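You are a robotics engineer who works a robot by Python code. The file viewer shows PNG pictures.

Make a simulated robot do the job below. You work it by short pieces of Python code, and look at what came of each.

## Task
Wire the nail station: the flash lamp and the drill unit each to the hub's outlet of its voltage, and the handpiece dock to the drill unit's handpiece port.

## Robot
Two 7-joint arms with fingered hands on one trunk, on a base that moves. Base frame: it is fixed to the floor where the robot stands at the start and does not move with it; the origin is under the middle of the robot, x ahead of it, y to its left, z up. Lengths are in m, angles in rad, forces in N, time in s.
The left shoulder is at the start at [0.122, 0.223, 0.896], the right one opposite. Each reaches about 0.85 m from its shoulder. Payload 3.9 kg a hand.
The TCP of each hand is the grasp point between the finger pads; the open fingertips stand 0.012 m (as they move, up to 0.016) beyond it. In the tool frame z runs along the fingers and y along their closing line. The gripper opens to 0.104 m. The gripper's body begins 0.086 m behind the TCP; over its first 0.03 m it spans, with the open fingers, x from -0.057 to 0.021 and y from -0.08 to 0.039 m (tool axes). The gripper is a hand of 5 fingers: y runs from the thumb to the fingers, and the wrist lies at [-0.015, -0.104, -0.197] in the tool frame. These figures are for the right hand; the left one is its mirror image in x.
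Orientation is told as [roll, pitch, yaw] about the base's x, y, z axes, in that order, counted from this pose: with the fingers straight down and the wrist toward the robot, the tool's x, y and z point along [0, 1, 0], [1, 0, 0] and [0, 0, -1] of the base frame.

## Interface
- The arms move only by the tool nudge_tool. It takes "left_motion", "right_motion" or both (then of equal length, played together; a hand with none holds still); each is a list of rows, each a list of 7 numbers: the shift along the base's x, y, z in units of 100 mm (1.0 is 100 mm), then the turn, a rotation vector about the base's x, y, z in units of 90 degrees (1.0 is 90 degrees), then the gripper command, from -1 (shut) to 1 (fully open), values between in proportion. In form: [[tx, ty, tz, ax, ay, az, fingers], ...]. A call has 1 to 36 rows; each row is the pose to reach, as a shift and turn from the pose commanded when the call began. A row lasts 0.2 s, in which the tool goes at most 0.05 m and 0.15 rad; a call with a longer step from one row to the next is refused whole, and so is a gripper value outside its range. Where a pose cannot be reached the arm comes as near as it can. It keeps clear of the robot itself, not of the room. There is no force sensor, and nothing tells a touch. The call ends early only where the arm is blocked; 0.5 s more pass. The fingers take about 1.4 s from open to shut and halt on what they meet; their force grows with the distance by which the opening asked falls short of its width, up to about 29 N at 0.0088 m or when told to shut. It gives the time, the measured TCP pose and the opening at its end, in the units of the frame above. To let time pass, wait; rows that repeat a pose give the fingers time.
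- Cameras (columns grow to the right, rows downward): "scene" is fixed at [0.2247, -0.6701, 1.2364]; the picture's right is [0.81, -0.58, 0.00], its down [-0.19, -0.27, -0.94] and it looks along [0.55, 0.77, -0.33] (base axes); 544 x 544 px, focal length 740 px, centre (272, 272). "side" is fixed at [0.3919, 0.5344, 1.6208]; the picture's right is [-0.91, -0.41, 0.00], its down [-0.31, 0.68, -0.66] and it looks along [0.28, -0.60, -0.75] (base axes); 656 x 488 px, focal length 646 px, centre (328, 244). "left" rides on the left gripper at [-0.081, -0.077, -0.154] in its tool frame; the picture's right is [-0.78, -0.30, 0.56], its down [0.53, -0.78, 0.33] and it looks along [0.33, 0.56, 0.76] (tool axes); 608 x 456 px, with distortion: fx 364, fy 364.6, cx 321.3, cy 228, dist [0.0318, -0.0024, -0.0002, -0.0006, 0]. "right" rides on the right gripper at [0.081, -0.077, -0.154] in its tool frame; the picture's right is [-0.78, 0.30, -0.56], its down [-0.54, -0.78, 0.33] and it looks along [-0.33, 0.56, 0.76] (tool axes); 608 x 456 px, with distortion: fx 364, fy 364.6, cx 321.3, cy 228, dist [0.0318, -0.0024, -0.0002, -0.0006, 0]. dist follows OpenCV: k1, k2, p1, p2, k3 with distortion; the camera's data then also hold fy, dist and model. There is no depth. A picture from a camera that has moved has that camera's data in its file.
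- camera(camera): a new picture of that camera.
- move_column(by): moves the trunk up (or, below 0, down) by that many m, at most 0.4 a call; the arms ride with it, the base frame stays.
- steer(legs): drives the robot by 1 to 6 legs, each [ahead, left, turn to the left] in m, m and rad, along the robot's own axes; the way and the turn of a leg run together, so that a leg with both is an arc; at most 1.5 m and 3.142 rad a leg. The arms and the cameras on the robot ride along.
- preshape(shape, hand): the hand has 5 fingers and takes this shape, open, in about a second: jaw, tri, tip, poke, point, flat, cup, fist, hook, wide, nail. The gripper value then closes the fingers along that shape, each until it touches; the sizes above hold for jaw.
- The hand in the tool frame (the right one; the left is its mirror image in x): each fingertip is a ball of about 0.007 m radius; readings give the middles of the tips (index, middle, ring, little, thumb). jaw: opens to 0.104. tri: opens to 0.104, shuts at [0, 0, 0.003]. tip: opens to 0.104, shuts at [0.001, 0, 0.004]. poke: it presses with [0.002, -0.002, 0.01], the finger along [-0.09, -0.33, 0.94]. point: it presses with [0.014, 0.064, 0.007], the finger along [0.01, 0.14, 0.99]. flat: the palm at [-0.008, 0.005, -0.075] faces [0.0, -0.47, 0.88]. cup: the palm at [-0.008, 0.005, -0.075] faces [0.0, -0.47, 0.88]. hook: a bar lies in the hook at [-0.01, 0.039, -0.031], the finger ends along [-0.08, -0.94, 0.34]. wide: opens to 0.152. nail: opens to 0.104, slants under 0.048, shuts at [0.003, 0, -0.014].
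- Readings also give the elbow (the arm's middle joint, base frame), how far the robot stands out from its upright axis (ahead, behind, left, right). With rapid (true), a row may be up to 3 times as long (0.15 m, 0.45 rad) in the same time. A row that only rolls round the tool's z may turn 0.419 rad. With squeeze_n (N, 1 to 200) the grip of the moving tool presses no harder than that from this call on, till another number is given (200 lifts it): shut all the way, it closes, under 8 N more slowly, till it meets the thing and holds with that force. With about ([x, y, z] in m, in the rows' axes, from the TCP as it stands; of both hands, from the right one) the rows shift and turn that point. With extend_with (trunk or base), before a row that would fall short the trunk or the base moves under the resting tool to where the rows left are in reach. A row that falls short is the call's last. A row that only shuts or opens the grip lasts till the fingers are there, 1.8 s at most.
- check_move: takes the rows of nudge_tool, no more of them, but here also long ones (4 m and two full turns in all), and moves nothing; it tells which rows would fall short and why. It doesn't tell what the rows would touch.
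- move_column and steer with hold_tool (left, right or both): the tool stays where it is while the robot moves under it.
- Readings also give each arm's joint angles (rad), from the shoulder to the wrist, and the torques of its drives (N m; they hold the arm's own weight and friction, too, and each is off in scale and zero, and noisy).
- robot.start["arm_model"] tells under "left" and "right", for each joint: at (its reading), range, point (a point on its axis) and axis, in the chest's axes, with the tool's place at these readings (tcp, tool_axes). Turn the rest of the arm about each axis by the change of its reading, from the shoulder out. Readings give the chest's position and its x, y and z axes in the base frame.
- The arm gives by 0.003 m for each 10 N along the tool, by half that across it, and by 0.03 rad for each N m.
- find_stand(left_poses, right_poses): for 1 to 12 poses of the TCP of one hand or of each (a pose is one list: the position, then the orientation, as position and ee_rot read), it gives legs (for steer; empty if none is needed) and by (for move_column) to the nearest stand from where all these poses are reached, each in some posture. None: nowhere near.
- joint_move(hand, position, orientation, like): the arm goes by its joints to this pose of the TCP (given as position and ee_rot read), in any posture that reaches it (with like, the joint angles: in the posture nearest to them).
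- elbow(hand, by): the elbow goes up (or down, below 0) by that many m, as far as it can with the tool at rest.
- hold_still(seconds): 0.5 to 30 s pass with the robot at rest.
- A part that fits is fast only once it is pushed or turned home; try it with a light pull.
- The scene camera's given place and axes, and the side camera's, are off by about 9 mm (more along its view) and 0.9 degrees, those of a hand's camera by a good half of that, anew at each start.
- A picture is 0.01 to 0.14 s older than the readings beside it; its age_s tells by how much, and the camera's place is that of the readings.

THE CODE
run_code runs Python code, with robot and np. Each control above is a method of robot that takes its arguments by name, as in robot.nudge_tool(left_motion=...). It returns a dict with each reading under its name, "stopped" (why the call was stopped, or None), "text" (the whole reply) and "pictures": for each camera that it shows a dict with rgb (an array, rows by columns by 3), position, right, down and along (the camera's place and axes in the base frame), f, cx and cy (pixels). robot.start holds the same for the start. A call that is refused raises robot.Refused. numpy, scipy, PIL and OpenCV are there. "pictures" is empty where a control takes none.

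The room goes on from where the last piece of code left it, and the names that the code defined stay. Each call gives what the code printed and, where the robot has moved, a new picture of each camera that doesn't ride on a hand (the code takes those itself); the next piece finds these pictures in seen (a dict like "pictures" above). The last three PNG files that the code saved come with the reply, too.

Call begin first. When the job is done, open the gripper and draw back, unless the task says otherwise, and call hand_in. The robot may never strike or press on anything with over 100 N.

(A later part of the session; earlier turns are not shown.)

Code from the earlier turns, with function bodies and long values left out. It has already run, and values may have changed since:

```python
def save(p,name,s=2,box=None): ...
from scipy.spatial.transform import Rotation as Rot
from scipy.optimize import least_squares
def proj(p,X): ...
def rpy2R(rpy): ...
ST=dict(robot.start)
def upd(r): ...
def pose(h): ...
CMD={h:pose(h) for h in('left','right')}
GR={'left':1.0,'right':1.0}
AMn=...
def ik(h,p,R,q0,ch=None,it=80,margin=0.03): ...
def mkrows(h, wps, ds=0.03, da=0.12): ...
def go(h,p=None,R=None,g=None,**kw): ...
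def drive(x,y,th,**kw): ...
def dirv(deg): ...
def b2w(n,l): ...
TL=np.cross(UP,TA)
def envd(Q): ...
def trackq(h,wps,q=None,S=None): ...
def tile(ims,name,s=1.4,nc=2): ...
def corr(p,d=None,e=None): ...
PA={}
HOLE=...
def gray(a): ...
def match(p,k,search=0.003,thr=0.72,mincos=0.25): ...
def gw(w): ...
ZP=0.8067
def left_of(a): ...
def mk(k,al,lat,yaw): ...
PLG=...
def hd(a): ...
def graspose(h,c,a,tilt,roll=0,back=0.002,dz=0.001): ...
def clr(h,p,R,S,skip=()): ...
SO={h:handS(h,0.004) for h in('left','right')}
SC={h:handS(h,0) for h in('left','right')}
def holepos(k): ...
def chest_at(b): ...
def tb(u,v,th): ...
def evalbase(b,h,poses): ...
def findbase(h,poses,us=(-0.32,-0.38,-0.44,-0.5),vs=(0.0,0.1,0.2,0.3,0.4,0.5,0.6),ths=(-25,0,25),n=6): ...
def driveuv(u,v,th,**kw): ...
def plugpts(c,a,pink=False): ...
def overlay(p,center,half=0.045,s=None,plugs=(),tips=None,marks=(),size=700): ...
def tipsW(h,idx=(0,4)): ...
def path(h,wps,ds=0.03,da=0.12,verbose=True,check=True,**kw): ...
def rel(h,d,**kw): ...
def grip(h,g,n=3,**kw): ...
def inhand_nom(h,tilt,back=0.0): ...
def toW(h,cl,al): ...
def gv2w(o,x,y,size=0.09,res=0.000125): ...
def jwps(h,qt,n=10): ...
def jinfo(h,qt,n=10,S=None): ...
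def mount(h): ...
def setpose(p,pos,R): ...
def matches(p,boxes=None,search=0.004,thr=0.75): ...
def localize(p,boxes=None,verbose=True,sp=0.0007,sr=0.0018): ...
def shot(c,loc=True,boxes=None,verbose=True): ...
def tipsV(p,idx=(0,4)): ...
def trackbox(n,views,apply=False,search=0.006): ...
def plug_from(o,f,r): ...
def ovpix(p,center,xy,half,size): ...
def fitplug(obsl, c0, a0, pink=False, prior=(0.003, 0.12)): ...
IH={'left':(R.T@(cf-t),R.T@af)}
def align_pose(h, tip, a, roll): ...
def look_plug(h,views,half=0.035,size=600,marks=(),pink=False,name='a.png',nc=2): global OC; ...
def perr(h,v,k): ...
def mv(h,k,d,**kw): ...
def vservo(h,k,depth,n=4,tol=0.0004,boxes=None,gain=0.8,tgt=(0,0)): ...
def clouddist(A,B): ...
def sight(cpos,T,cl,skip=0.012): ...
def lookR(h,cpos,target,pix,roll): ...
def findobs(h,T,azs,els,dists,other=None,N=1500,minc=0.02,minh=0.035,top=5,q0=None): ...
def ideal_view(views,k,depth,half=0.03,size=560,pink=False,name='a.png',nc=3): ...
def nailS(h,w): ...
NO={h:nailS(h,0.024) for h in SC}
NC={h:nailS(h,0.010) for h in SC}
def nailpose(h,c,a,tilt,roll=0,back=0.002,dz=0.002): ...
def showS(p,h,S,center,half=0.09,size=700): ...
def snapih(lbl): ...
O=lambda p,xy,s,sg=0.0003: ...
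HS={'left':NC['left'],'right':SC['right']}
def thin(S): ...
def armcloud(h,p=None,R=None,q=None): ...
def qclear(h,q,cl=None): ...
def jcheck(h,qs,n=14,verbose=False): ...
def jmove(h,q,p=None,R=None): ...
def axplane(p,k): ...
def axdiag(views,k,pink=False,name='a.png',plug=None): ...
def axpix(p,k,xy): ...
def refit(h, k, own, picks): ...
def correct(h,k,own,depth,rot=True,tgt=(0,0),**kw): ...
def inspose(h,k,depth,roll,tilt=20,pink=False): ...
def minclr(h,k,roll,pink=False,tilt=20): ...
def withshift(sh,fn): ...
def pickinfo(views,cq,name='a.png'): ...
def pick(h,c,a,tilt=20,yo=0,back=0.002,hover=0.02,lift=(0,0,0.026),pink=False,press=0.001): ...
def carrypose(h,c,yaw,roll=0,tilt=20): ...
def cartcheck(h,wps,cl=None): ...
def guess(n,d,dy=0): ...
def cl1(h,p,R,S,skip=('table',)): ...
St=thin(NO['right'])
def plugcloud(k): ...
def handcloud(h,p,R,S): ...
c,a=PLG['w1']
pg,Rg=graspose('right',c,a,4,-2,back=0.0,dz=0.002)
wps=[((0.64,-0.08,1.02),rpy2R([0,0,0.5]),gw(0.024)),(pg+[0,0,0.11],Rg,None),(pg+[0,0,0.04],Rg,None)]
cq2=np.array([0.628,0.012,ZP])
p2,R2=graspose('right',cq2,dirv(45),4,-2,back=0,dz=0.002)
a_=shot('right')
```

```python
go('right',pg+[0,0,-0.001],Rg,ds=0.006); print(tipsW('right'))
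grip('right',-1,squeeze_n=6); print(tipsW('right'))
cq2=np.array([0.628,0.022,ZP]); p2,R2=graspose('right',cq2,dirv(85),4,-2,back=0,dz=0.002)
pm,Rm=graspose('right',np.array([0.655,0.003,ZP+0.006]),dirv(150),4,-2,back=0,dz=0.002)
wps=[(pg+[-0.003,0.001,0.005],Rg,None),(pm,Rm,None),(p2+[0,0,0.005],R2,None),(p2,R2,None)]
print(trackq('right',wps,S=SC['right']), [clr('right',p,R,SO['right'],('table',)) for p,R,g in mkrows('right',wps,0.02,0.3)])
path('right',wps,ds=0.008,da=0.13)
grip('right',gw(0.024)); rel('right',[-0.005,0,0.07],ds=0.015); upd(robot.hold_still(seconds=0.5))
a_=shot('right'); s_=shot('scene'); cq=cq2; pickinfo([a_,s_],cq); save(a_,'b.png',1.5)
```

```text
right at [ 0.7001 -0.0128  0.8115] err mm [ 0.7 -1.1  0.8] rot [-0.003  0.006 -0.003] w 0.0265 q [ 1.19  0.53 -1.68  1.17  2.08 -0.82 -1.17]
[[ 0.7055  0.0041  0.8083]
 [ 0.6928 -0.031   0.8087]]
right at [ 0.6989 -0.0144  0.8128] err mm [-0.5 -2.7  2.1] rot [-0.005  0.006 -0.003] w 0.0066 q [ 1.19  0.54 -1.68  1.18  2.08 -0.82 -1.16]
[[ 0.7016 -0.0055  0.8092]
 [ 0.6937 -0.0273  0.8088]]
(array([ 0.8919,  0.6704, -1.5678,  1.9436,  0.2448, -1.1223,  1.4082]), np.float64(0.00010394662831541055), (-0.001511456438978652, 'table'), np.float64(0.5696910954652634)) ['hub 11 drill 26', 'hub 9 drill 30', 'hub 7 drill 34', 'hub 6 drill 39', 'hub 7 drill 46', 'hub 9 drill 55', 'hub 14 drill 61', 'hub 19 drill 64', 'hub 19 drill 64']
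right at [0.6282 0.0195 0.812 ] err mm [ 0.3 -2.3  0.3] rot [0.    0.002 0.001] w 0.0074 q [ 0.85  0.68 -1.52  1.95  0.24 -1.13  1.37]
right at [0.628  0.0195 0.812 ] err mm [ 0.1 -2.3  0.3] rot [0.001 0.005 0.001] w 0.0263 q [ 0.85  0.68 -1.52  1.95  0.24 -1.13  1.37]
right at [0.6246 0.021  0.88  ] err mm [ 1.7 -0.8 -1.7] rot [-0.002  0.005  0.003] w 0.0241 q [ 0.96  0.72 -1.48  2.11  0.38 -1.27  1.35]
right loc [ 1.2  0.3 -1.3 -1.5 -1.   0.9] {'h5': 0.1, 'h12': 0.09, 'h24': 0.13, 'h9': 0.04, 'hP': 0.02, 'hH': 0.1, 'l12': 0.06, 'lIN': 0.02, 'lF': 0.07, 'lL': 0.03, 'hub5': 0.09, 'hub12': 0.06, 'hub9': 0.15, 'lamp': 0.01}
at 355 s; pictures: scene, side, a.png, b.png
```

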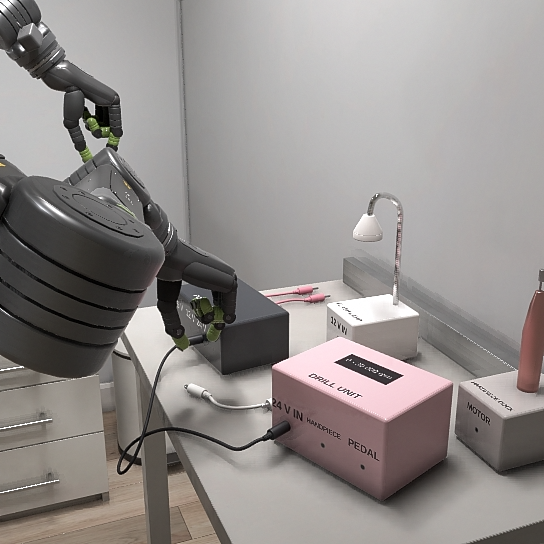

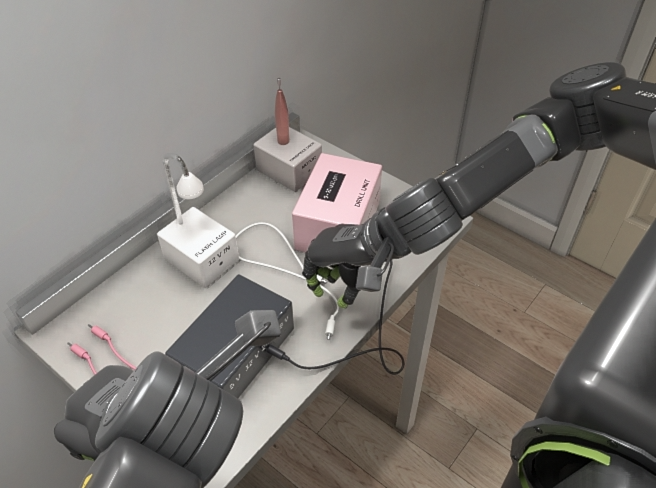

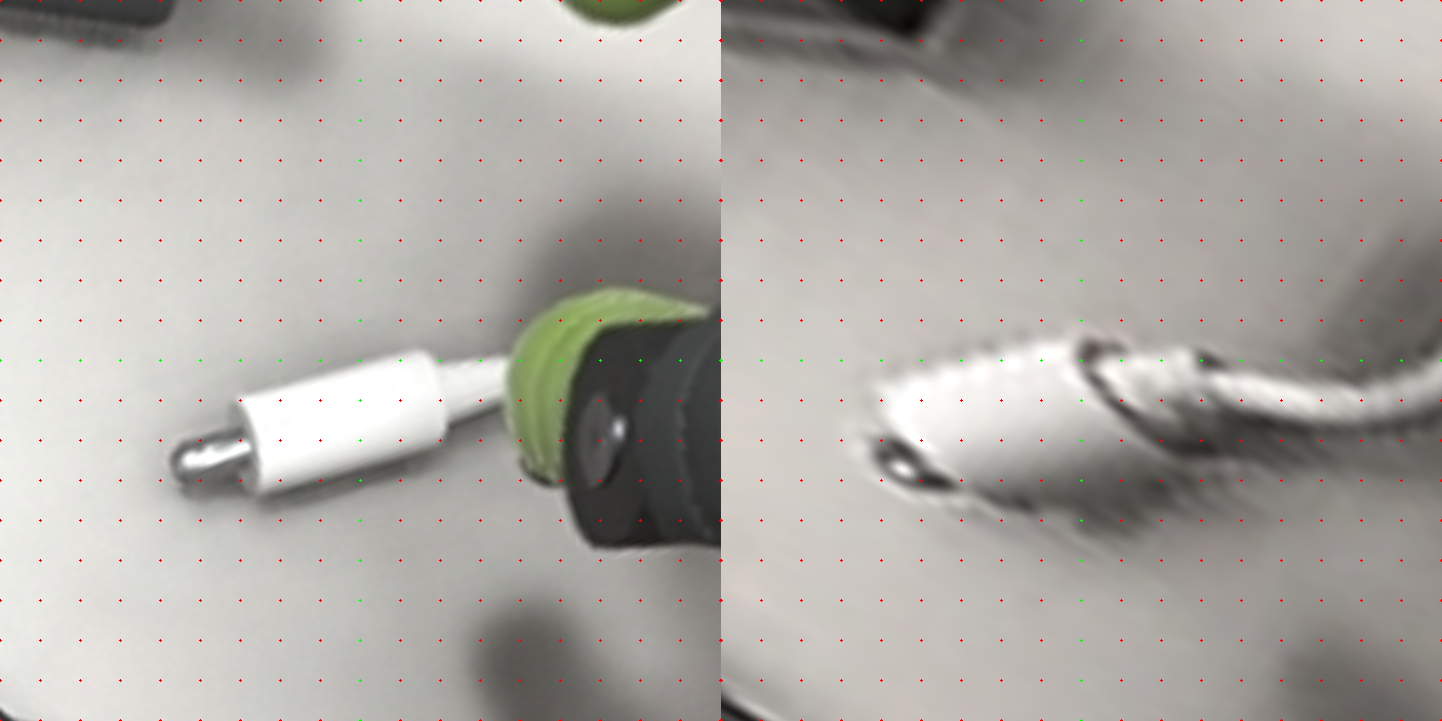

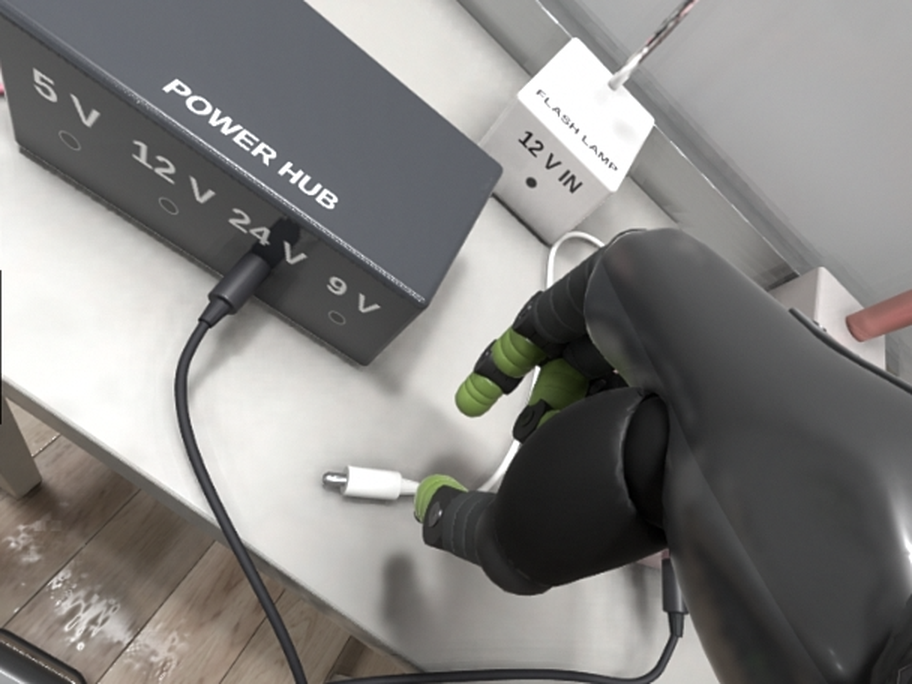

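```python
c,a=plug_from(cq,(247,446),(431,397)); print(c,hd(a))
for yo in(0,-5,-10): print(yo,clr('right',*nailpose('right',c,dirv(hd(a)+yo),20),NO['right'],('table',)))
go('right',CMD['right'][0]+[-0.02,0,0.11])
r=upd(robot.preshape(shape='nail',hand='right')); GR['right']=1.0; grip('right',gw(0.024),n=4); HS['right']=NO['right']
r2=findbase('right',[nailpose('right',c,dirv(hd(a)-5),20),inspose('right','hub12',-0.02,-21),inspose('right','hub12',0.0095,-21)],us=(-0.4,-0.45,-0.5),vs=(0.65,0.7,0.75,0.8,0.85),ths=(-40,-32,-25,-15),n=10)
```

```text
[0.6203 0.0246 0.8067] 104.91203430353437
0 hub 4 drill 46
-5 hub 8 drill 48
-10 hub 12 drill 48
right at [0.6032 0.0196 0.9907] err mm [ 0.3 -2.2 -1. ] rot [-0.003  0.003  0.001] w 0.0245 q [ 1.14  0.76 -1.33  2.33  0.65 -1.5   1.34]
right at [0.6033 0.0193 0.9908] err mm [ 0.4 -2.5 -0.9] rot [-0.001  0.001  0.   ] w 0.0245 q [ 1.14  0.76 -1.33  2.33  0.65 -1.5   1.34]
0.38 (-0.4, 0.8, -15) [ 0.35  0.08 -0.56  1.41  2.34  1.49 -1.36]
0.32 (-0.4, 0.75, -15) [ 0.43  0.08 -0.78  1.38  2.43  1.64 -1.24]
0.29 (-0.45, 0.7, -15) [ 0.56 -0.11 -0.78  1.08  2.39  1.6  -1.17]
0.29 (-0.4, 0.7, -25) [ 0.57 -0.11 -1.03  1.16  2.5   1.66 -1.13]
0.23 (-0.45, 0.65, -15) [ 0.66 -0.15 -1.    0.98  2.57  1.71 -1.03]
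0.22 (-0.4, 0.75, -25) [ 0.47 -0.09 -0.79  1.22  2.35  1.51 -1.28]
0.2 (-0.4, 0.7, -32) [ 0.71 -0.17 -1.3   1.04 -0.41 -1.65  2.13]
0.18 (-0.4, 0.65, -25) [ 0.56 -0.22 -1.08  1.08  2.48  1.71 -1.09]
0.16 (-0.4, 0.7, -15) [ 0.55  0.07 -1.02  1.33  2.58  1.79 -1.08]
0.13 (-0.4, 0.65, -15) [ 0.53 -0.06 -1.01  1.24  2.5   1.82 -1.08]
at 359 s; pictures: scene, side
```

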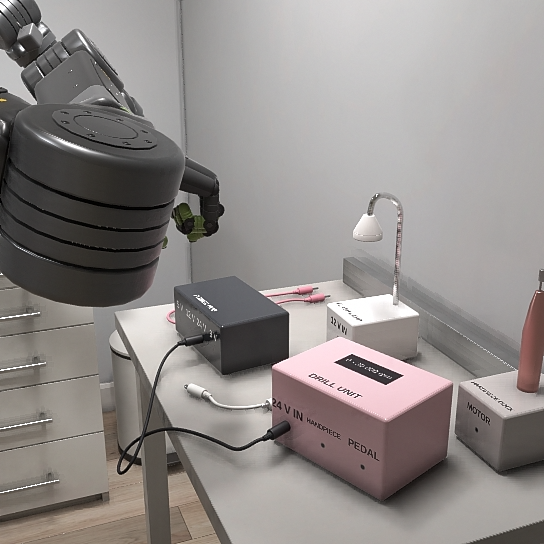

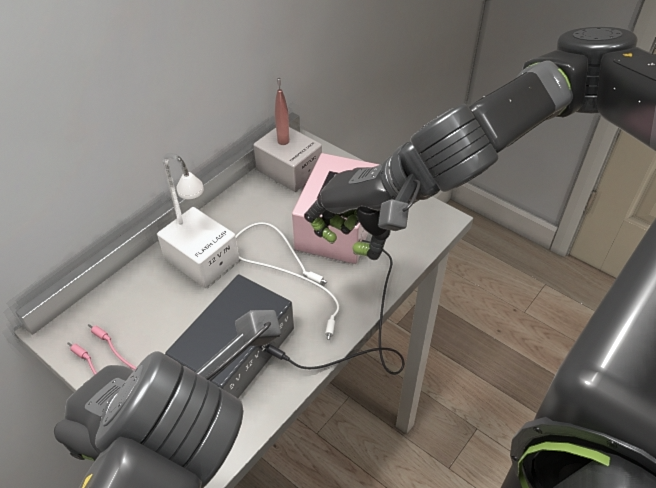

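```python
pg,Rg=nailpose('right',c,dirv(hd(a)-4),20)
wps=[(pg+[-0.005,0,0.06],Rg,None)]
print(trackq('right',wps+[(pg,Rg,None)],S=NO['right']))
path('right',wps)
v=pick('right',c,a,yo=-4,back=0.003,lift=(-0.003,0,0.03))
```

```text
(array([ 0.828 ,  0.7904, -1.4833,  1.79  ,  0.6925, -0.5667,  0.9156]), np.float64(2.4711210821172193e-05), (-0.0008213218865637459, 'table'), np.float64(0.7233101638416333))
right at [0.6152 0.0236 0.8536] err mm [-0.  -1.4 -0.7] rot [ 0.001 -0.003  0.005] w 0.0245 q [ 0.92  0.87 -1.47  1.95  0.76 -0.67  0.94]
clear hub 8 drill 46
right at [0.6195 0.0222 0.8146] err mm [-0.9 -1.8  0.3] rot [ 0.001 -0.003  0.003] w 0.0245 q [ 0.85  0.82 -1.48  1.84  0.71 -0.6   0.92]
offset [-1.2 -1.4  0.3]
right at [0.6217 0.0249 0.7929] err mm [ 0.  -0.4 -0.4] rot [ 0.001 -0.003  0.003] w 0.0245 q [ 0.82  0.79 -1.48  1.78  0.69 -0.56  0.91]
[[0.6406 0.0262 0.8073]
 [0.6023 0.0172 0.8069]]
right at [0.6203 0.0226 0.7928] err mm [-1.4 -2.7 -0.5] rot [ 0.001 -0.005  0.003] w 0.0066 q [ 0.82  0.79 -1.48  1.79  0.69 -0.56  0.91]
right at [0.6175 0.0241 0.8232] err mm [-1.2 -1.2 -0.1] rot [ 0.001 -0.005  0.003] w 0.0066 q [ 0.88  0.83 -1.49  1.88  0.71 -0.62  0.95]
at 367 s; pictures: scene, side, a.png
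```

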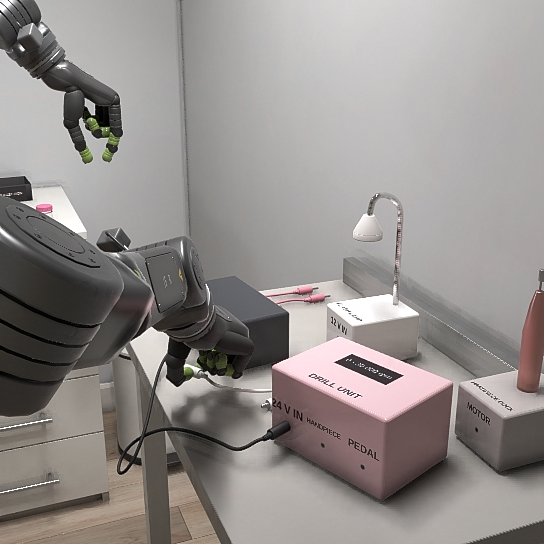

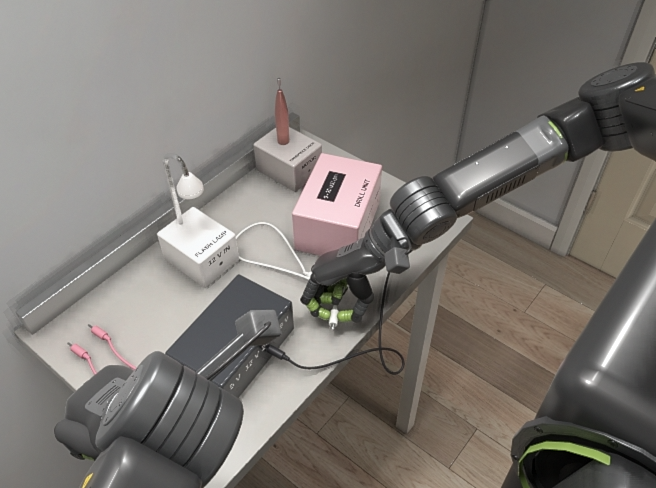

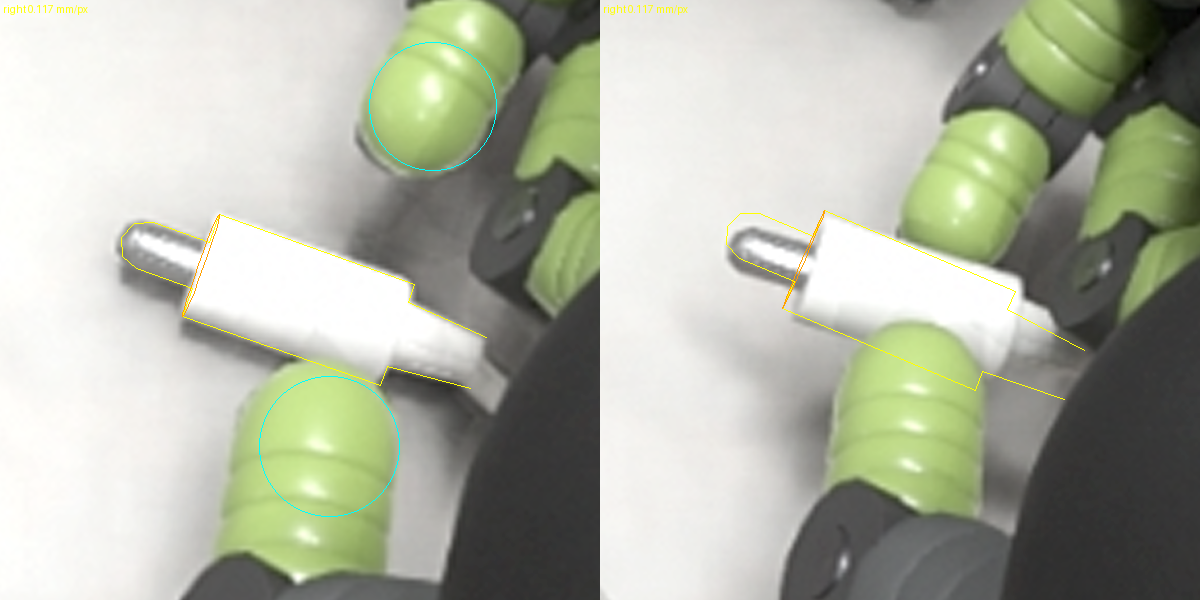

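```python
IH['right']=(np.array([0.0055,-0.003,-0.010]),np.array([0.937,-0.07,0.342])/np.linalg.norm([0.937,-0.07,0.342]))
go('left',(0.66,0.50,1.04))
wps=[(*carrypose('right',(0.615,0.03,0.875),95),None),(*carrypose('right',(0.615,0.10,0.885),50),None)]
print(trackq('right',wps,S=NC['right']))
path('right',wps,ds=0.012,da=0.1,squeeze_n=12)
def simbase(h,b,poses,q=None):
    b0=np.array(ST['robot x, y, heading']); q=np.array(ST[h+'_joint angles']); p0,Ra=pose(h); m=AMn[h]['rng']; mg=9; m6=9
    seq=[(np.r_[b0[:2]+(b[:2]-b0[:2])*s,b0[2]],p0,Ra) for s in np.linspace(0,1,7)]+[(np.r_[b[:2],b0[2]+(b[2]-b0[2])*s],p0,Ra) for s in np.linspace(0,1,5)]
    for p,R in poses:
        rv=Rot.from_matrix(R@Ra.T).as_rotvec(); n=max(2,int(np.linalg.norm(rv)/0.15))
        seq+=[(b,p0+(p-p0)*i/n,Rot.from_rotvec(rv*i/n).as_matrix()@Ra) for i in range(1,n+1)]; p0,Ra=p,R
    for bb,p,R in seq:
        q,e=ik(h,p,R,q,chest_at(bb),it=25)
        if e>1e-3: return -e,m6,q
        mg=min(mg,np.minimum(q-m[:,0],m[:,1]-q).min()); m6=min(m6,abs(q[5]))
    return mg,m6,q
def findbase2(h,poses,us,vs,ths,n=8):
    res=sorted([(*simbase(h,tb(u,v,th),poses),(u,v,th)) for u in us for v in vs for th in ths],key=lambda x:-x[0])
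    for r in res[:n]: print(round(r[0],2),round(r[1],2),np.round(r[2],2),r[3])
    return res
X,ah=holepos('hub12')
r2=findbase2('right',[align_pose('right',X-0.02*ah,ah,-21),align_pose('right',X+0.012*ah,ah,-21)],(-0.4,-0.45,-0.5),(0.6,0.65,0.7,0.75,0.8),(-32,-25,-15,-5))
```

```text
left at [0.6625 0.4998 1.0401] err mm [ 2.5 -0.2  0.1] rot [-0.    -0.004  0.006] w 0.0129 q [ 1.73  1.83 -1.7   2.38  1.18 -1.07  0.65]
(array([ 0.6643,  0.4092, -1.3096,  2.0814,  0.0412, -1.6821,  1.8938]), np.float64(2.7089732340732627e-05), (0.009141510060283948, 'hub'), np.float64(0.3250202758225207))
right at [0.617  0.0963 0.8725] err mm [ 0.8 -0.4 -1.2] rot [0.003 0.002 0.003] w 0.006 q [ 0.64  0.41 -1.29  2.09  0.03 -1.68  1.88]
0.33 0.64 [ 0.83 -0.03 -1.18  0.88 -0.32 -1.5   2.16] (-0.45, 0.8, -25)
0.33 0.78 [ 0.89 -0.06 -1.16  0.72 -0.26 -1.53  2.24] (-0.5, 0.75, -15)
0.33 0.67 [ 0.89  0.05 -1.15  0.78 -0.24 -1.48  2.21] (-0.5, 0.8, -15)
0.31 0.59 [ 0.74 -0.03 -1.19  1.06 -0.4  -1.55  2.1 ] (-0.4, 0.8, -32)
0.31 0.59 [ 0.71  0.11 -1.15  1.19 -0.38 -1.63  2.12] (-0.4, 0.8, -25)
0.3 0.67 [ 0.8   0.3  -1.09  1.05 -0.2  -1.63  2.24] (-0.5, 0.8, -5)
0.3 0.64 [ 0.77  0.19 -1.12  1.12 -0.29 -1.64  2.19] (-0.45, 0.8, -15)
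0.28 0.75 [ 0.73 -0.12 -1.24  1.03 -0.41 -1.62  2.14] (-0.4, 0.75, -32)
at 372 s; pictures: scene, side
```

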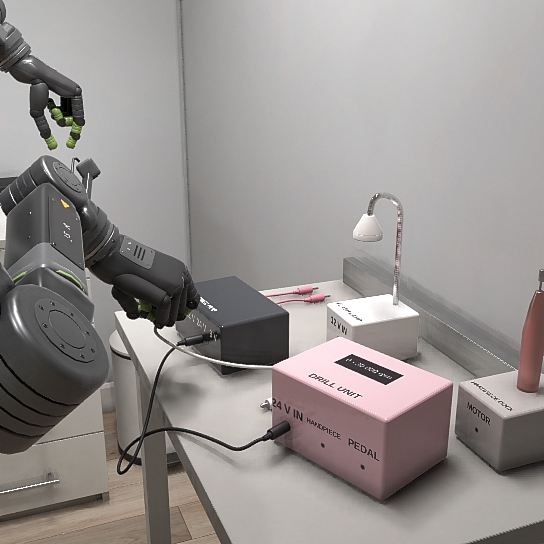

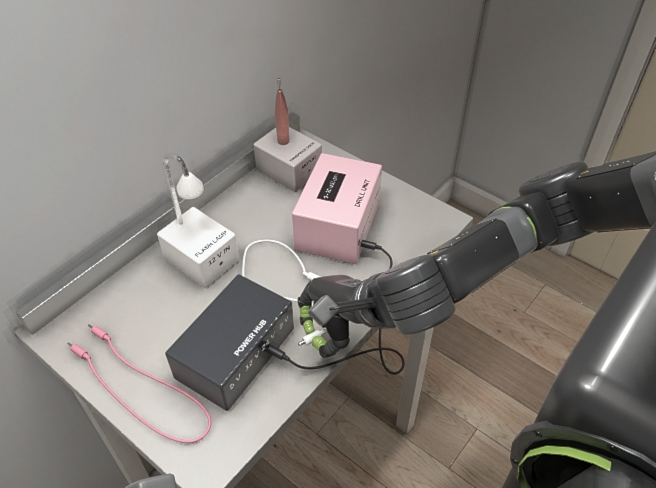

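```python
print(ST['left_elbow'],ST['stands out'])
def drive_steps(bt,n,**kw):
    b0=np.array(ST['robot x, y, heading'])
    for i in range(1,n+1):
        b=b0+(bt-b0)*i/n; r=drive(*b,**kw); print('  L',ST['left_position'],ST['left_elbow'],'R',ST['right_position'],np.round(ST['right_joint angles'],2),ST['right_grip_width'])
        if r['stopped']: raise RuntimeError(r['text'][:300])
drive_steps(tb(-0.45,0.75,-22),3,hold_tool='right')
```

```text
[0.3409, 0.7431, 1.2252] [0.427, 0.332, 0.614, 0.401]
base [0.2506, 0.3169, -0.383] stopped None stands [0.474, 0.33, 0.614, 0.47]
  L [0.6927, 0.5617, 1.0411] [0.4053, 0.8436, 1.2282] R [0.6173, 0.0963, 0.8727] [ 0.7   0.62 -1.23  2.05  0.2  -1.38  1.73] 0.006
base [0.2455, 0.4365, -0.502] stopped None stands [0.545, 0.33, 0.613, 0.498]
  L [0.7115, 0.6215, 1.0405] [0.4617, 0.9398, 1.2271] R [0.6174, 0.0971, 0.8723] [ 0.81  0.72 -1.2   1.85  0.43 -1.08  1.48] 0.0057
base [0.2338, 0.5476, -0.634] stopped None stands [0.63, 0.33, 0.613, 0.481]
  L [0.7277, 0.6704, 1.0408] [0.5195, 1.018, 1.2255] R [0.6192, 0.0959, 0.872] [ 0.95  0.64 -1.21  1.48  0.74 -0.84  1.08] 0.0057
at 385 s; pictures: scene, side
```

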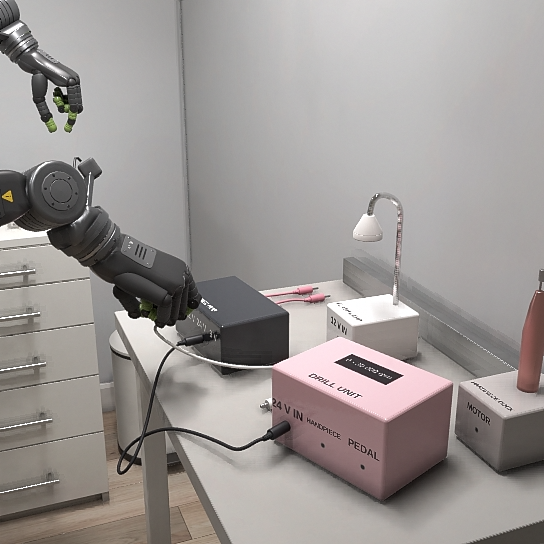

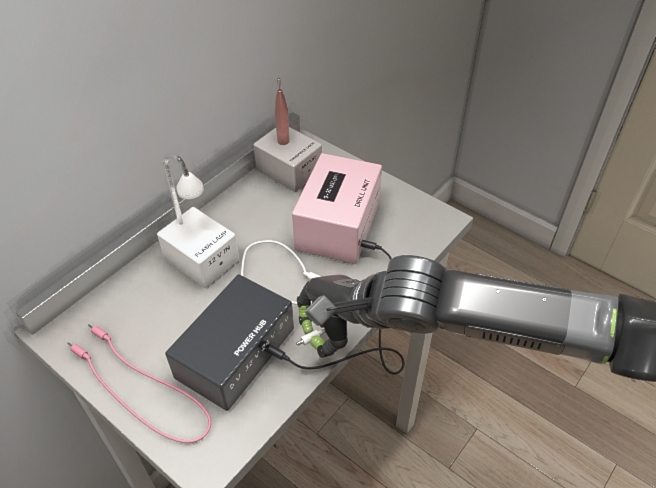

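```python
_envd0=envd
def envd(Q):
    d=_envd0(Q); w=(Q-np.array([0.84,0.944,0]))@TL
    d['leftfurn']=np.maximum(-0.04-w,Q[:,2]-1.05); d['lwall']=0.28-w
    return d
pp,Rp=align_pose('right',X-0.015*ah,ah,-21)
wps=[(*carrypose('right',(0.625,0.15,0.88),10,-10),None),(pp+[-0.012,0.003,0.02],Rp,None),(pp,Rp,None)]
print(trackq('right',wps,S=NC['right']),[round(1000*clouddist(handcloud('right',p,R,NC['right']),plugcloud('hub24'))) for p,R,g in mkrows('right',wps,0.015,0.2)])
path('right',wps,ds=0.01,da=0.1); upd(robot.hold_still(seconds=0.5)); HS['right']=NC['right']
a_=shot('right'); e=perr('right',a_,'hub12'); save(a_,'b.png',1.5); axdiag([a_,shot('scene')],'hub12')
pf=pp+0.025*ah; qf,_=ik('right',pf,Rp,ST['right_joint angles']); clf=armcloud('right',pf,Rp,qf)
res=findobs('left',X-0.004*ah,(90,102),(3,22),(0.16,0.32),N=3000,top=8,minc=0.025)
```

```text
(array([ 0.789 ,  0.0105, -1.2483,  1.0452, -0.2898, -1.6705,  2.2209]), np.float64(2.1496811246686325e-05), (0.012298648089152717, 'table'), np.float64(0.3366230767766616)) [49, 47, 48, 50, 44, 37, 31, 20, 9]
right at [0.6422 0.1451 0.8204] err mm [-1.7  0.9 -0.8] rot [-0.003 -0.001  0.005] w 0.0056 q [ 0.78  0.03 -1.24  1.08 -0.3  -1.68  2.21]
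right loc [ 1.5 -1.6  0.2 -0.1  0.8 -0.9] {'hP': 0.05, 'l12': 0.07, 'lIN': 0.07}
pin tip mm (in,left,up) [-19.58  -0.72   1.83] yaw,pitch deg 0.2 -0.0
[0, 1927, 25, 0, 1015] 33
az 99 el 6 d 0.23 roll -137 [533.  52.] [0.5385 0.2239 0.8018] [ 0.77  0.36 -1.78  1.19  1.11  0.43  2.42] (0.035095901011882924, 'table') 0.04 0.59
az 98 el 3 d 0.24 roll -157 [542. 155.] [0.5566 0.2218 0.8108] [ 0.51  0.38 -1.32  1.3   0.89  0.15  2.64] (0.03950037715422808, 'table') 0.04 0.36
az 94 el 5 d 0.25 roll -146 [516.  95.] [0.5546 0.2462 0.8139] [ 0.9   0.4  -2.    1.25  1.27  0.58  2.5 ] (0.028363764670200242, 'table') 0.046 0.5
az 100 el 3 d 0.29 roll -133 [484.  58.] [0.5364 0.2697 0.8023] [ 0.66  0.45 -1.73  1.24  1.08  0.58  2.23] (0.04492966536089674, 'table') 0.068 0.77
az 90 el 13 d 0.25 roll 28 [485.  66.] [0.8009 0.2538 0.8574] [ 0.59  0.41 -0.74  1.17 -1.25  0.26  1.42] (0.03843273497162425, 'table') 0.041 0.81
az 100 el 10 d 0.29 roll -131 [426.  71.] [0.545  0.2715 0.8282] [ 0.48  0.51 -1.36  1.39  0.82  0.34  2.21] (0.036038261384210124, 'table') 0.043 0.79
az 96 el 3 d 0.31 roll 27 [527.  75.] [0.7879 0.3246 0.8463] [ 0.98  0.68 -1.86  1.29 -1.57 -0.8   2.53] (0.03935492490351231, 'table') 0.07 0.47
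az 93 el 8 d 0.31 roll -137 [529.  51.] [0.543  0.3224 0.8177] [ 0.22  0.55 -0.9   1.47  2.23 -0.44  0.74] (0.052558800595970165, 'table') 0.054 0.63
at 391 s; pictures: scene, side, b.png, a.png
```

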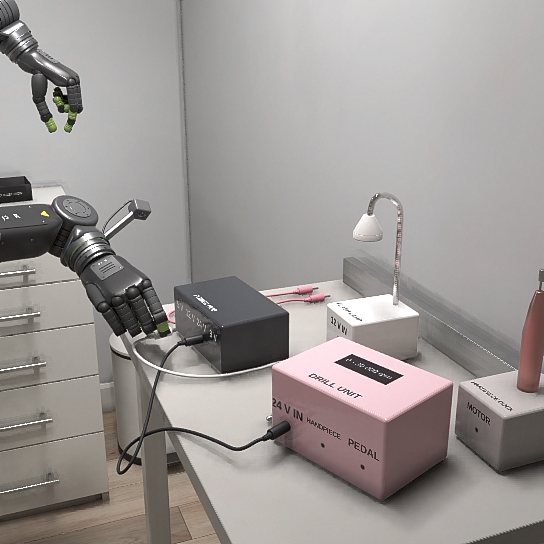

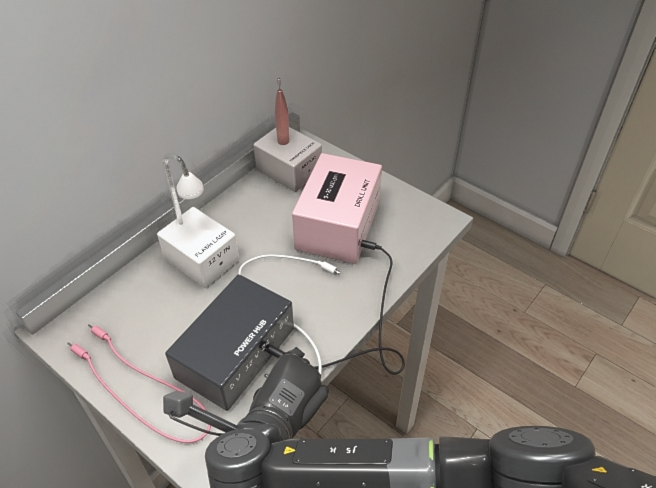

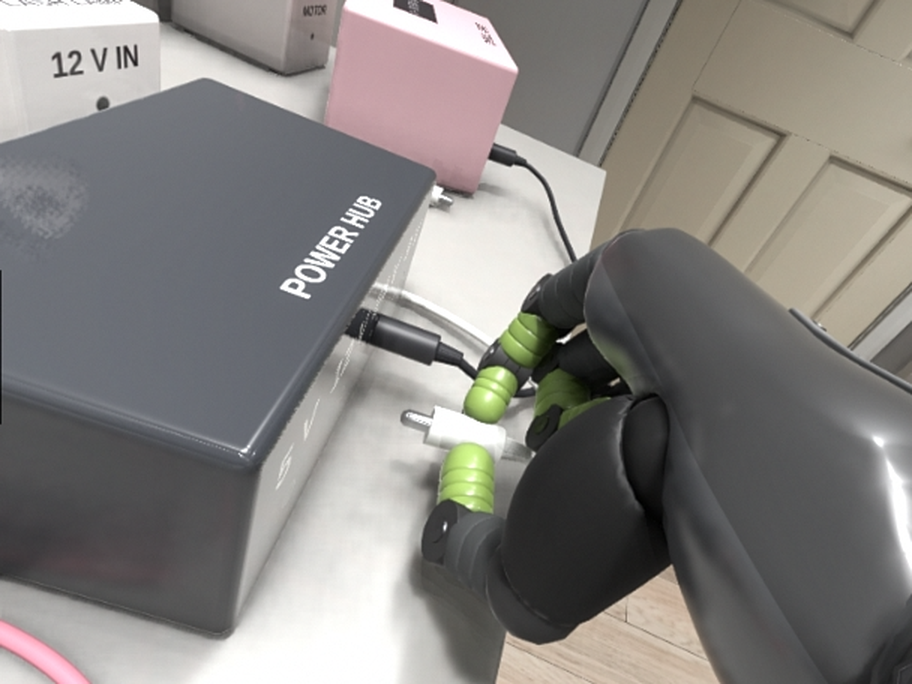

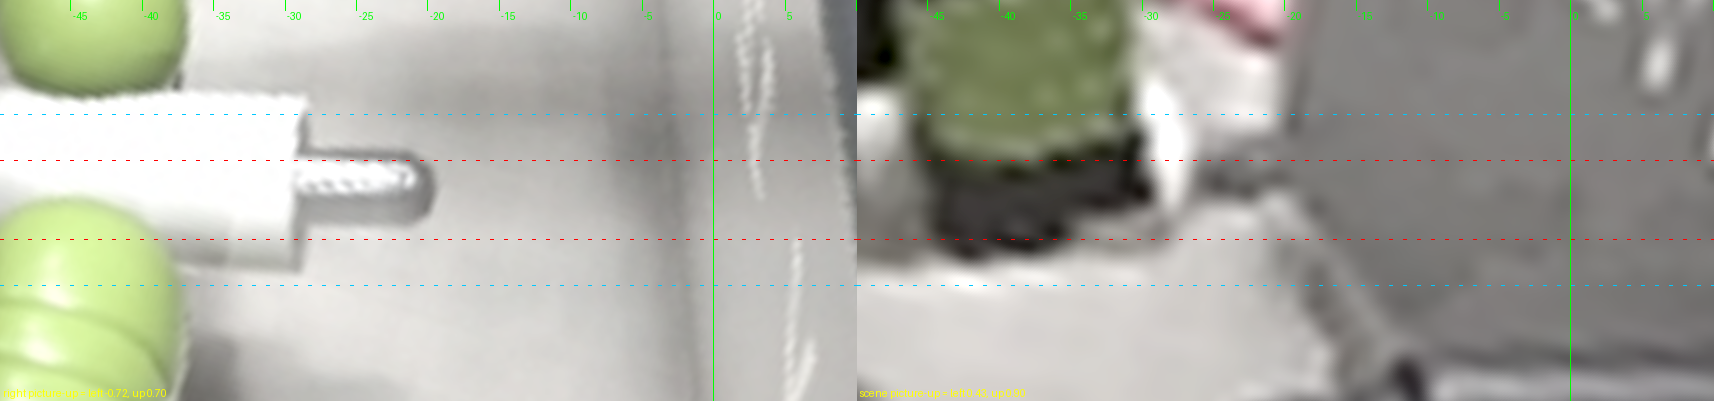

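```python
def planobs(h,res,clf,idx=range(8),offs=((0,0.08,0.08),(-0.05,0.1,0.05),(0,0.12,0.0),(0,0,0.12))):
    out=[]
    for i in idx:
        if i>=len(res): break
        o=res[i]; cf=qclear(h,o['q'],clf); best=None
        for off in offs:
            off=np.array(off)*[1,1 if h=='left' else -1,1]; qv,e=ik(h,o['p']+off,o['R'],o['q'])
            if e>1e-3: continue
            c1=jcheck(h,[np.array(ST[h+'_joint angles']),qv]); c2=jcheck(h,[qv,o['q']],n=6)
            if best is None or min(c1[0],c2[0]+0.03)>best[0]: best=(min(c1[0],c2[0]+0.03),off,qv,c1,c2)
        print(i,cf,best[1:2],best[3:] if best else None); out.append(best)
    return out
pl=planobs('left',res,clf)
```

```text
0 (0.03007958078374058, 'other') (array([0.  , 0.12, 0.  ]),) ((0.034970951298933003, 'table'), (0.0321225629749953, 'table'))
1 (0.03648052356359752, 'table') (array([0.  , 0.12, 0.  ]),) ((0.01797320230286087, 'leftfurn'), (0.03648052356359752, 'table'))
2 (0.025394607047846605, 'table') (array([0.  , 0.12, 0.  ]),) ((0.0382157271820702, 'leftfurn'), (0.025394607047846605, 'table'))
3 (0.041931302239551854, 'table') (array([0.  , 0.12, 0.  ]),) ((0.024707931428482155, 'leftfurn'), (0.041931302239551854, 'table'))
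4 (0.01873450120790351, 'other') (array([0.  , 0.  , 0.12]),) ((0.04459325833067426, 'other'), (0.009642767851059664, 'other'))
5 (0.033045333589052955, 'table') (array([0.  , 0.12, 0.  ]),) ((0.006328780405659068, 'leftfurn'), (0.033045333589052955, 'table'))
6 (0.03636402054426717, 'table') (array([0.  , 0.  , 0.12]),) ((0.05891858959320462, 'other'), (0.03636402054426717, 'table'))
7 (0.049564856834523954, 'table') (array([0.  , 0.12, 0.  ]),) ((-0.0014395106896103738, 'leftfurn'), (0.02305548971865251, 'leftfurn'))
at 391 s; pictures: none, as the robot has not moved
```

```python
def goobs(h,o,b):
    jmove(h,b[2],o['p']+b[1],o['R']); go(h,o['p'],o['R'],ds=0.02)
goobs('left',res[6],pl[6])
a_=shot('right'); correct('right','hub12',a_,-0.009,tgt=(-0.001,0))
a_=shot('right'); o_=shot('left'); e=perr('right',a_,'hub12'); axdiag([a_,o_],'hub12'); save(o_,'b.png',1.5)
```

```text
jmove None [ 0.0008 -0.0011 -0.0003] [ 1.16  0.88 -1.78  1.68 -1.29 -0.63  2.24]
left at [0.7876 0.3246 0.8463] err mm [-0.3 -0.  -0. ] rot [-0.002  0.001  0.002] w 0.0129 q [ 0.99  0.68 -1.88  1.3  -1.55 -0.82  2.52]
right loc [ 2.2 -0.6  0.9 -0.8 -0.9  0.2] {'hP': 0.03, 'hH': 0.06, 'dSL': 0.15, 'l12': 0.07, 'lIN': 0.15}
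right at [0.6532 0.144  0.8208] err mm [-0.3  1.   0.4] rot [-0.002  0.001  0.004] w 0.0065 q [ 0.79 -0.01 -1.24  1.02 -0.3  -1.66  2.22]
right loc [ 2.5 -0.6 -0.2 -2.1  0.3  0.9] {'hP': 0.11, 'hH': 0.11, 'dSL': 0.13, 'l12': 0.13, 'lIN': 0.15, 'lamp': 0.15}
left no patches
pin tip mm (in,left,up) [-9.46  0.72  0.89] yaw,pitch deg 0.2 0.0
at 399 s; pictures: scene, side, a.png, b.png
```

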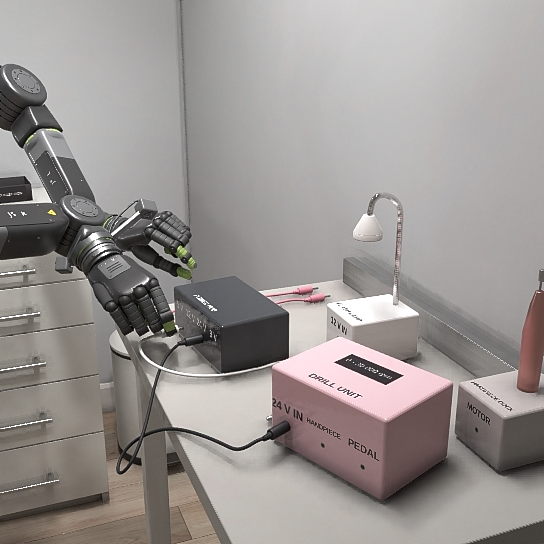

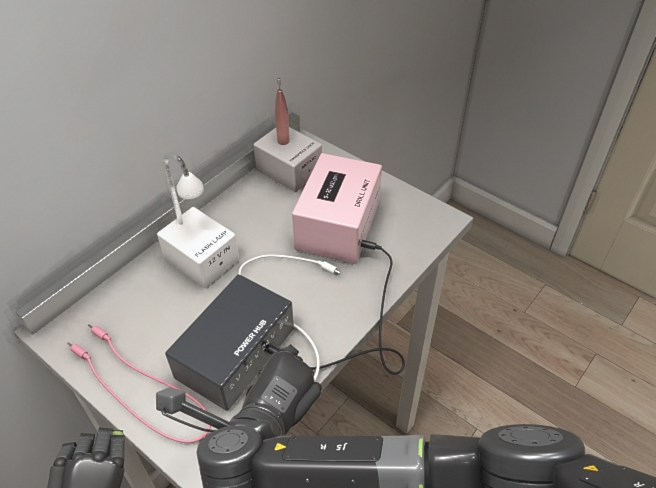

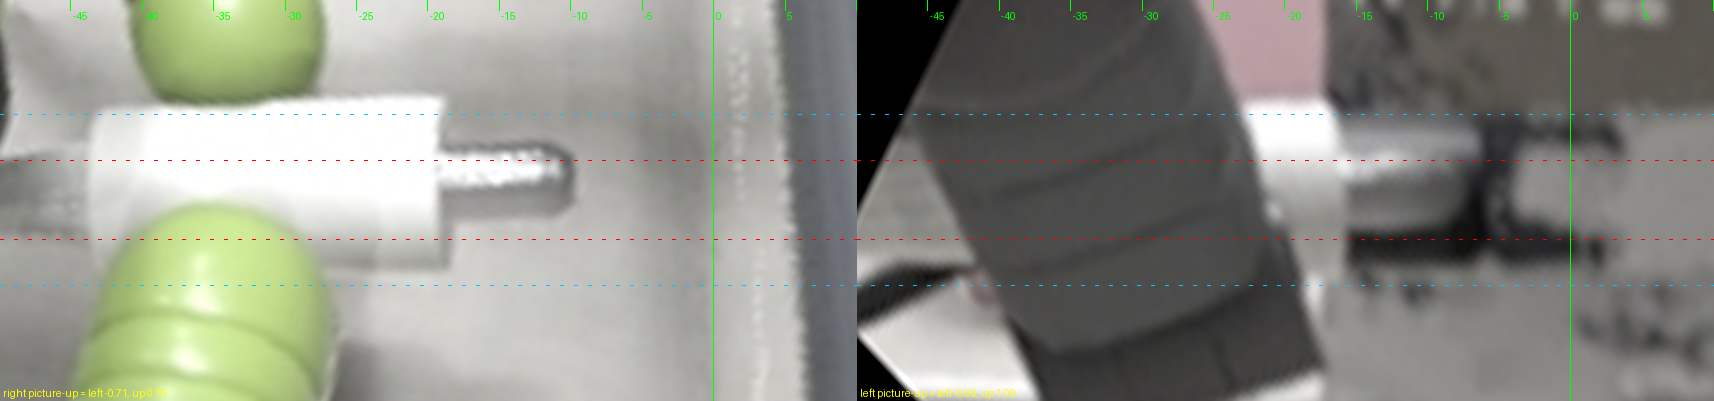

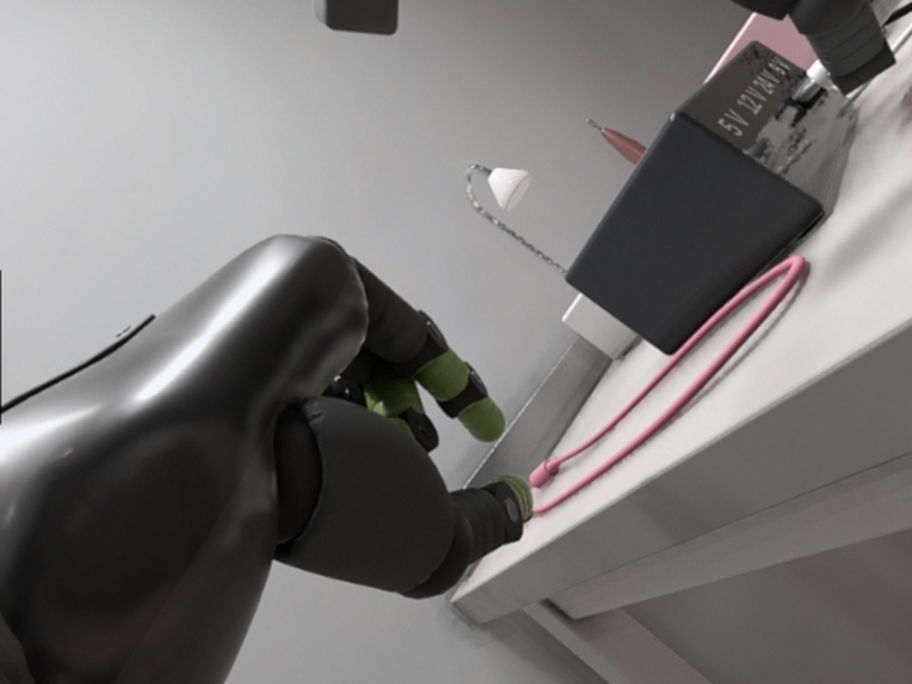

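```python
for k in('h5','h12','h24','h9'):
    m=match(o_,k,0.012,0.45,0.1)
    if m: print(k,np.round(m[0]-proj(o_,b2w('hub',PA[k]['loc'])),2),round(m[1],2))
refit('right','hub12',a_,[(a_,(574,179),0.0215,0.0003),(a_,(447,182),0.012,0.0003),(a_,(105,193),-0.012,0.0004),(o_,(1435,182),0.0215-0.0002,0.002),(o_,(1305,180),0.012,0.0006)])
correct('right','hub12',a_,-0.003)
a_=shot('right'); o_=shot('left'); s_=shot('scene'); e=perr('right',a_,'hub12'); axdiag([a_,o_,s_],'hub12')
```

```text
h5 [0.04 3.86] 0.95
h12 [-0.11  3.45] 0.9
h24 [-0.12  3.28] 0.85
h9 [-0.2   2.97] 0.78
fit res [-1.4 -0.5  0.6  0.4  0.3  0.1 -0.3 -0.3  0.4 -0.6 -0.  -0.4 -0.   0.1  0.5]
(array([ 0.0055, -0.002 , -0.0094]), array([ 0.9553, -0.0606,  0.2893]))
pin tip mm (in,left,up) [-9.35 -0.15  1.95] yaw,pitch deg 0.8 3.2
right at [0.6562 0.144  0.8219] err mm [-3.   1.3  2.1] rot [-0.001  0.004  0.001] w 0.0065 q [ 0.84 -0.05 -1.26  0.94 -0.24 -1.67  2.19]
right loc [ 1.1 -0.3  0.6  0.2  1.2 -0.1] {'hP': 0.09, 'hH': 0.1, 'l12': 0.14, 'lIN': 0.09, 'lamp': 0.15}
left no patches
pin tip mm (in,left,up) [-3.86 -1.23  0.25] yaw,pitch deg -0.2 -0.2
at 400 s; pictures: scene, side, a.png
```

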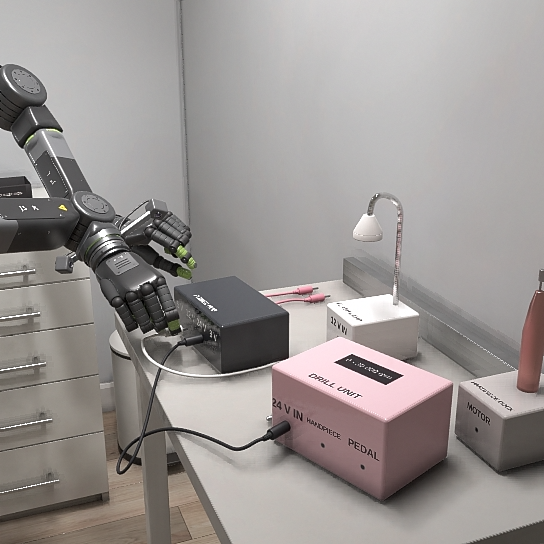

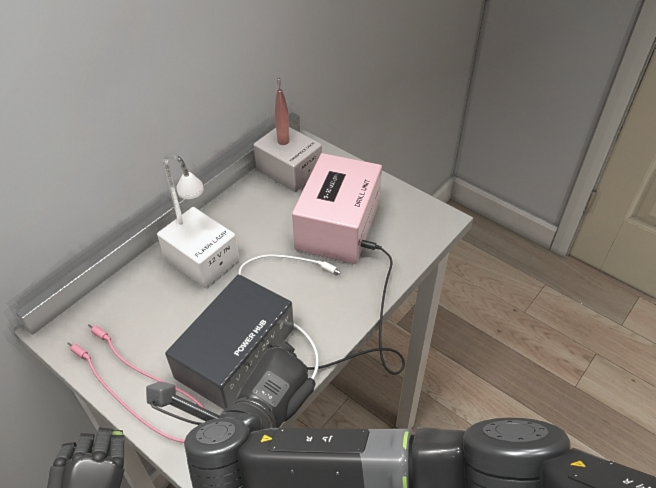

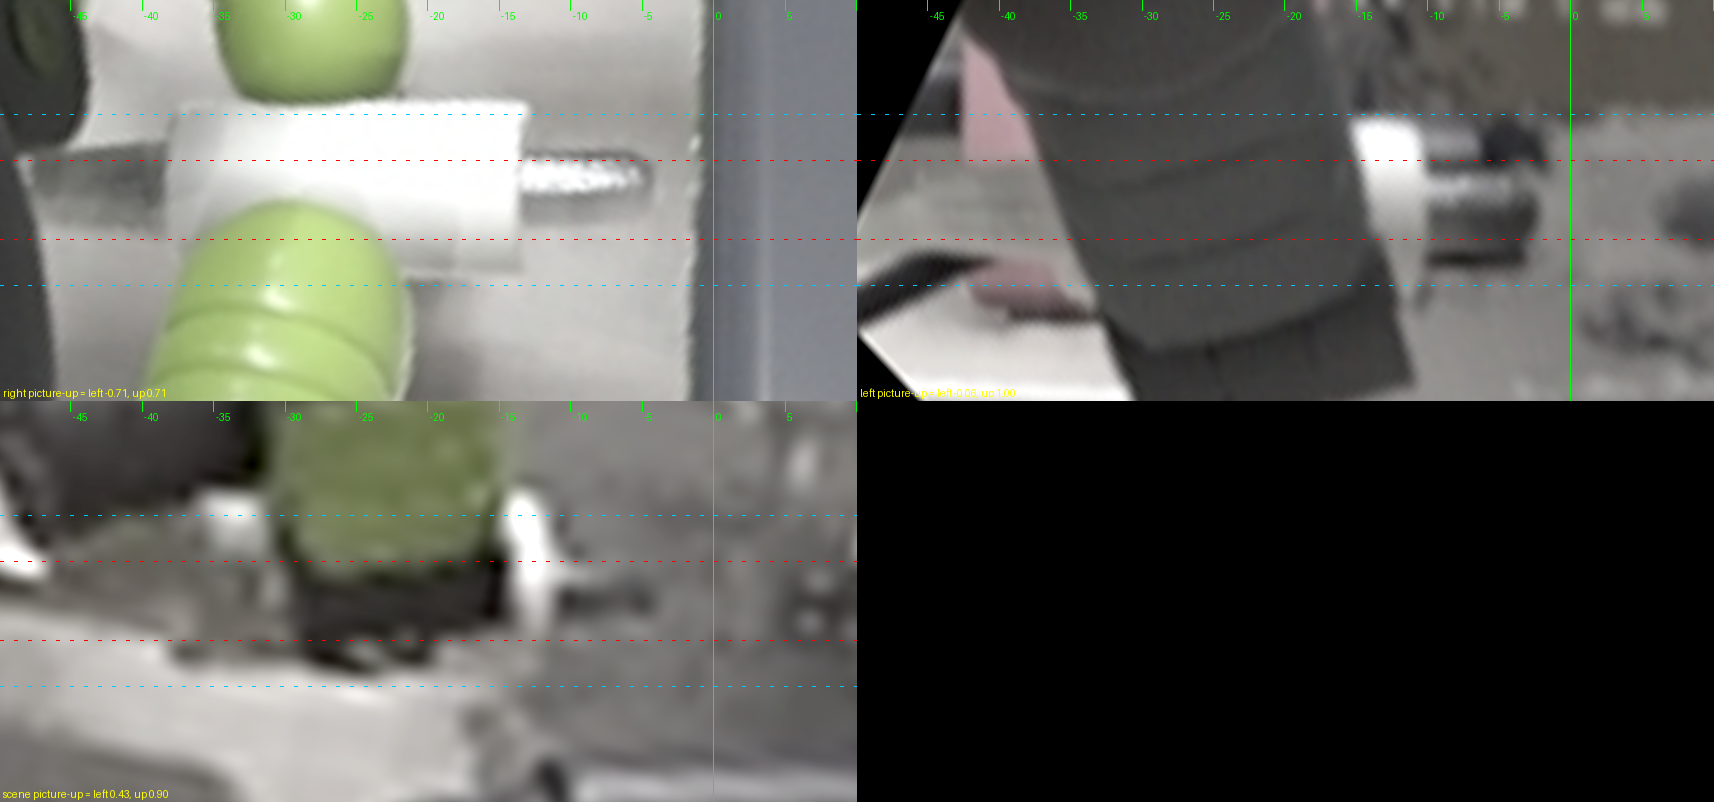

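```python
def localize(p,boxes=None,verbose=True,sp=0.0009,sr=0.0025):
    M=matches(p,boxes,0.005,0.72)
    for k,uv in matches(p,boxes,0.013,0.8).items():
        if k not in M and k not in HOLE: M[k]=uv
    if not M:
        if verbose: print(p['name'],'no patches')
        return p
    X=np.array([b2w(PA[k]['n'],PA[k]['loc']) for k in M]); uv=np.array(list(M.values()))
    f=lambda x:np.r_[((proj(corr(p,x),X)-uv)/0.15).ravel(),x[:3]/sp,x[3:]/sr]
    s=least_squares(f,np.zeros(6),x_scale=0.001,loss='soft_l1',f_scale=2.0); q=corr(p,s.x); e=np.atleast_2d(proj(q,X)-uv)
    if verbose: print(p['name'],'loc',np.round(s.x*1000,1),{k:round(float(np.linalg.norm(d)),2) for k,d in zip(M,e)})
    return q
o_=shot('left'); a_=shot('right',boxes=['hub']); perr('right',a_,'hub12'); axdiag([a_,o_],'hub12')
```

```text
left loc [-0.4 -1.8 -0.3  1.6  0.3  0. ] {'h5': 0.11, 'h12': 0.08, 'h24': 0.03}
right loc [ 1.3 -0.3  0.5  0.2  0.3 -0.5] {'hP': 0.05, 'hH': 0.05}
pin tip mm (in,left,up) [-3.87 -1.1   0.32] yaw,pitch deg -0.1 -0.2
at 400 s; pictures: a.png
```

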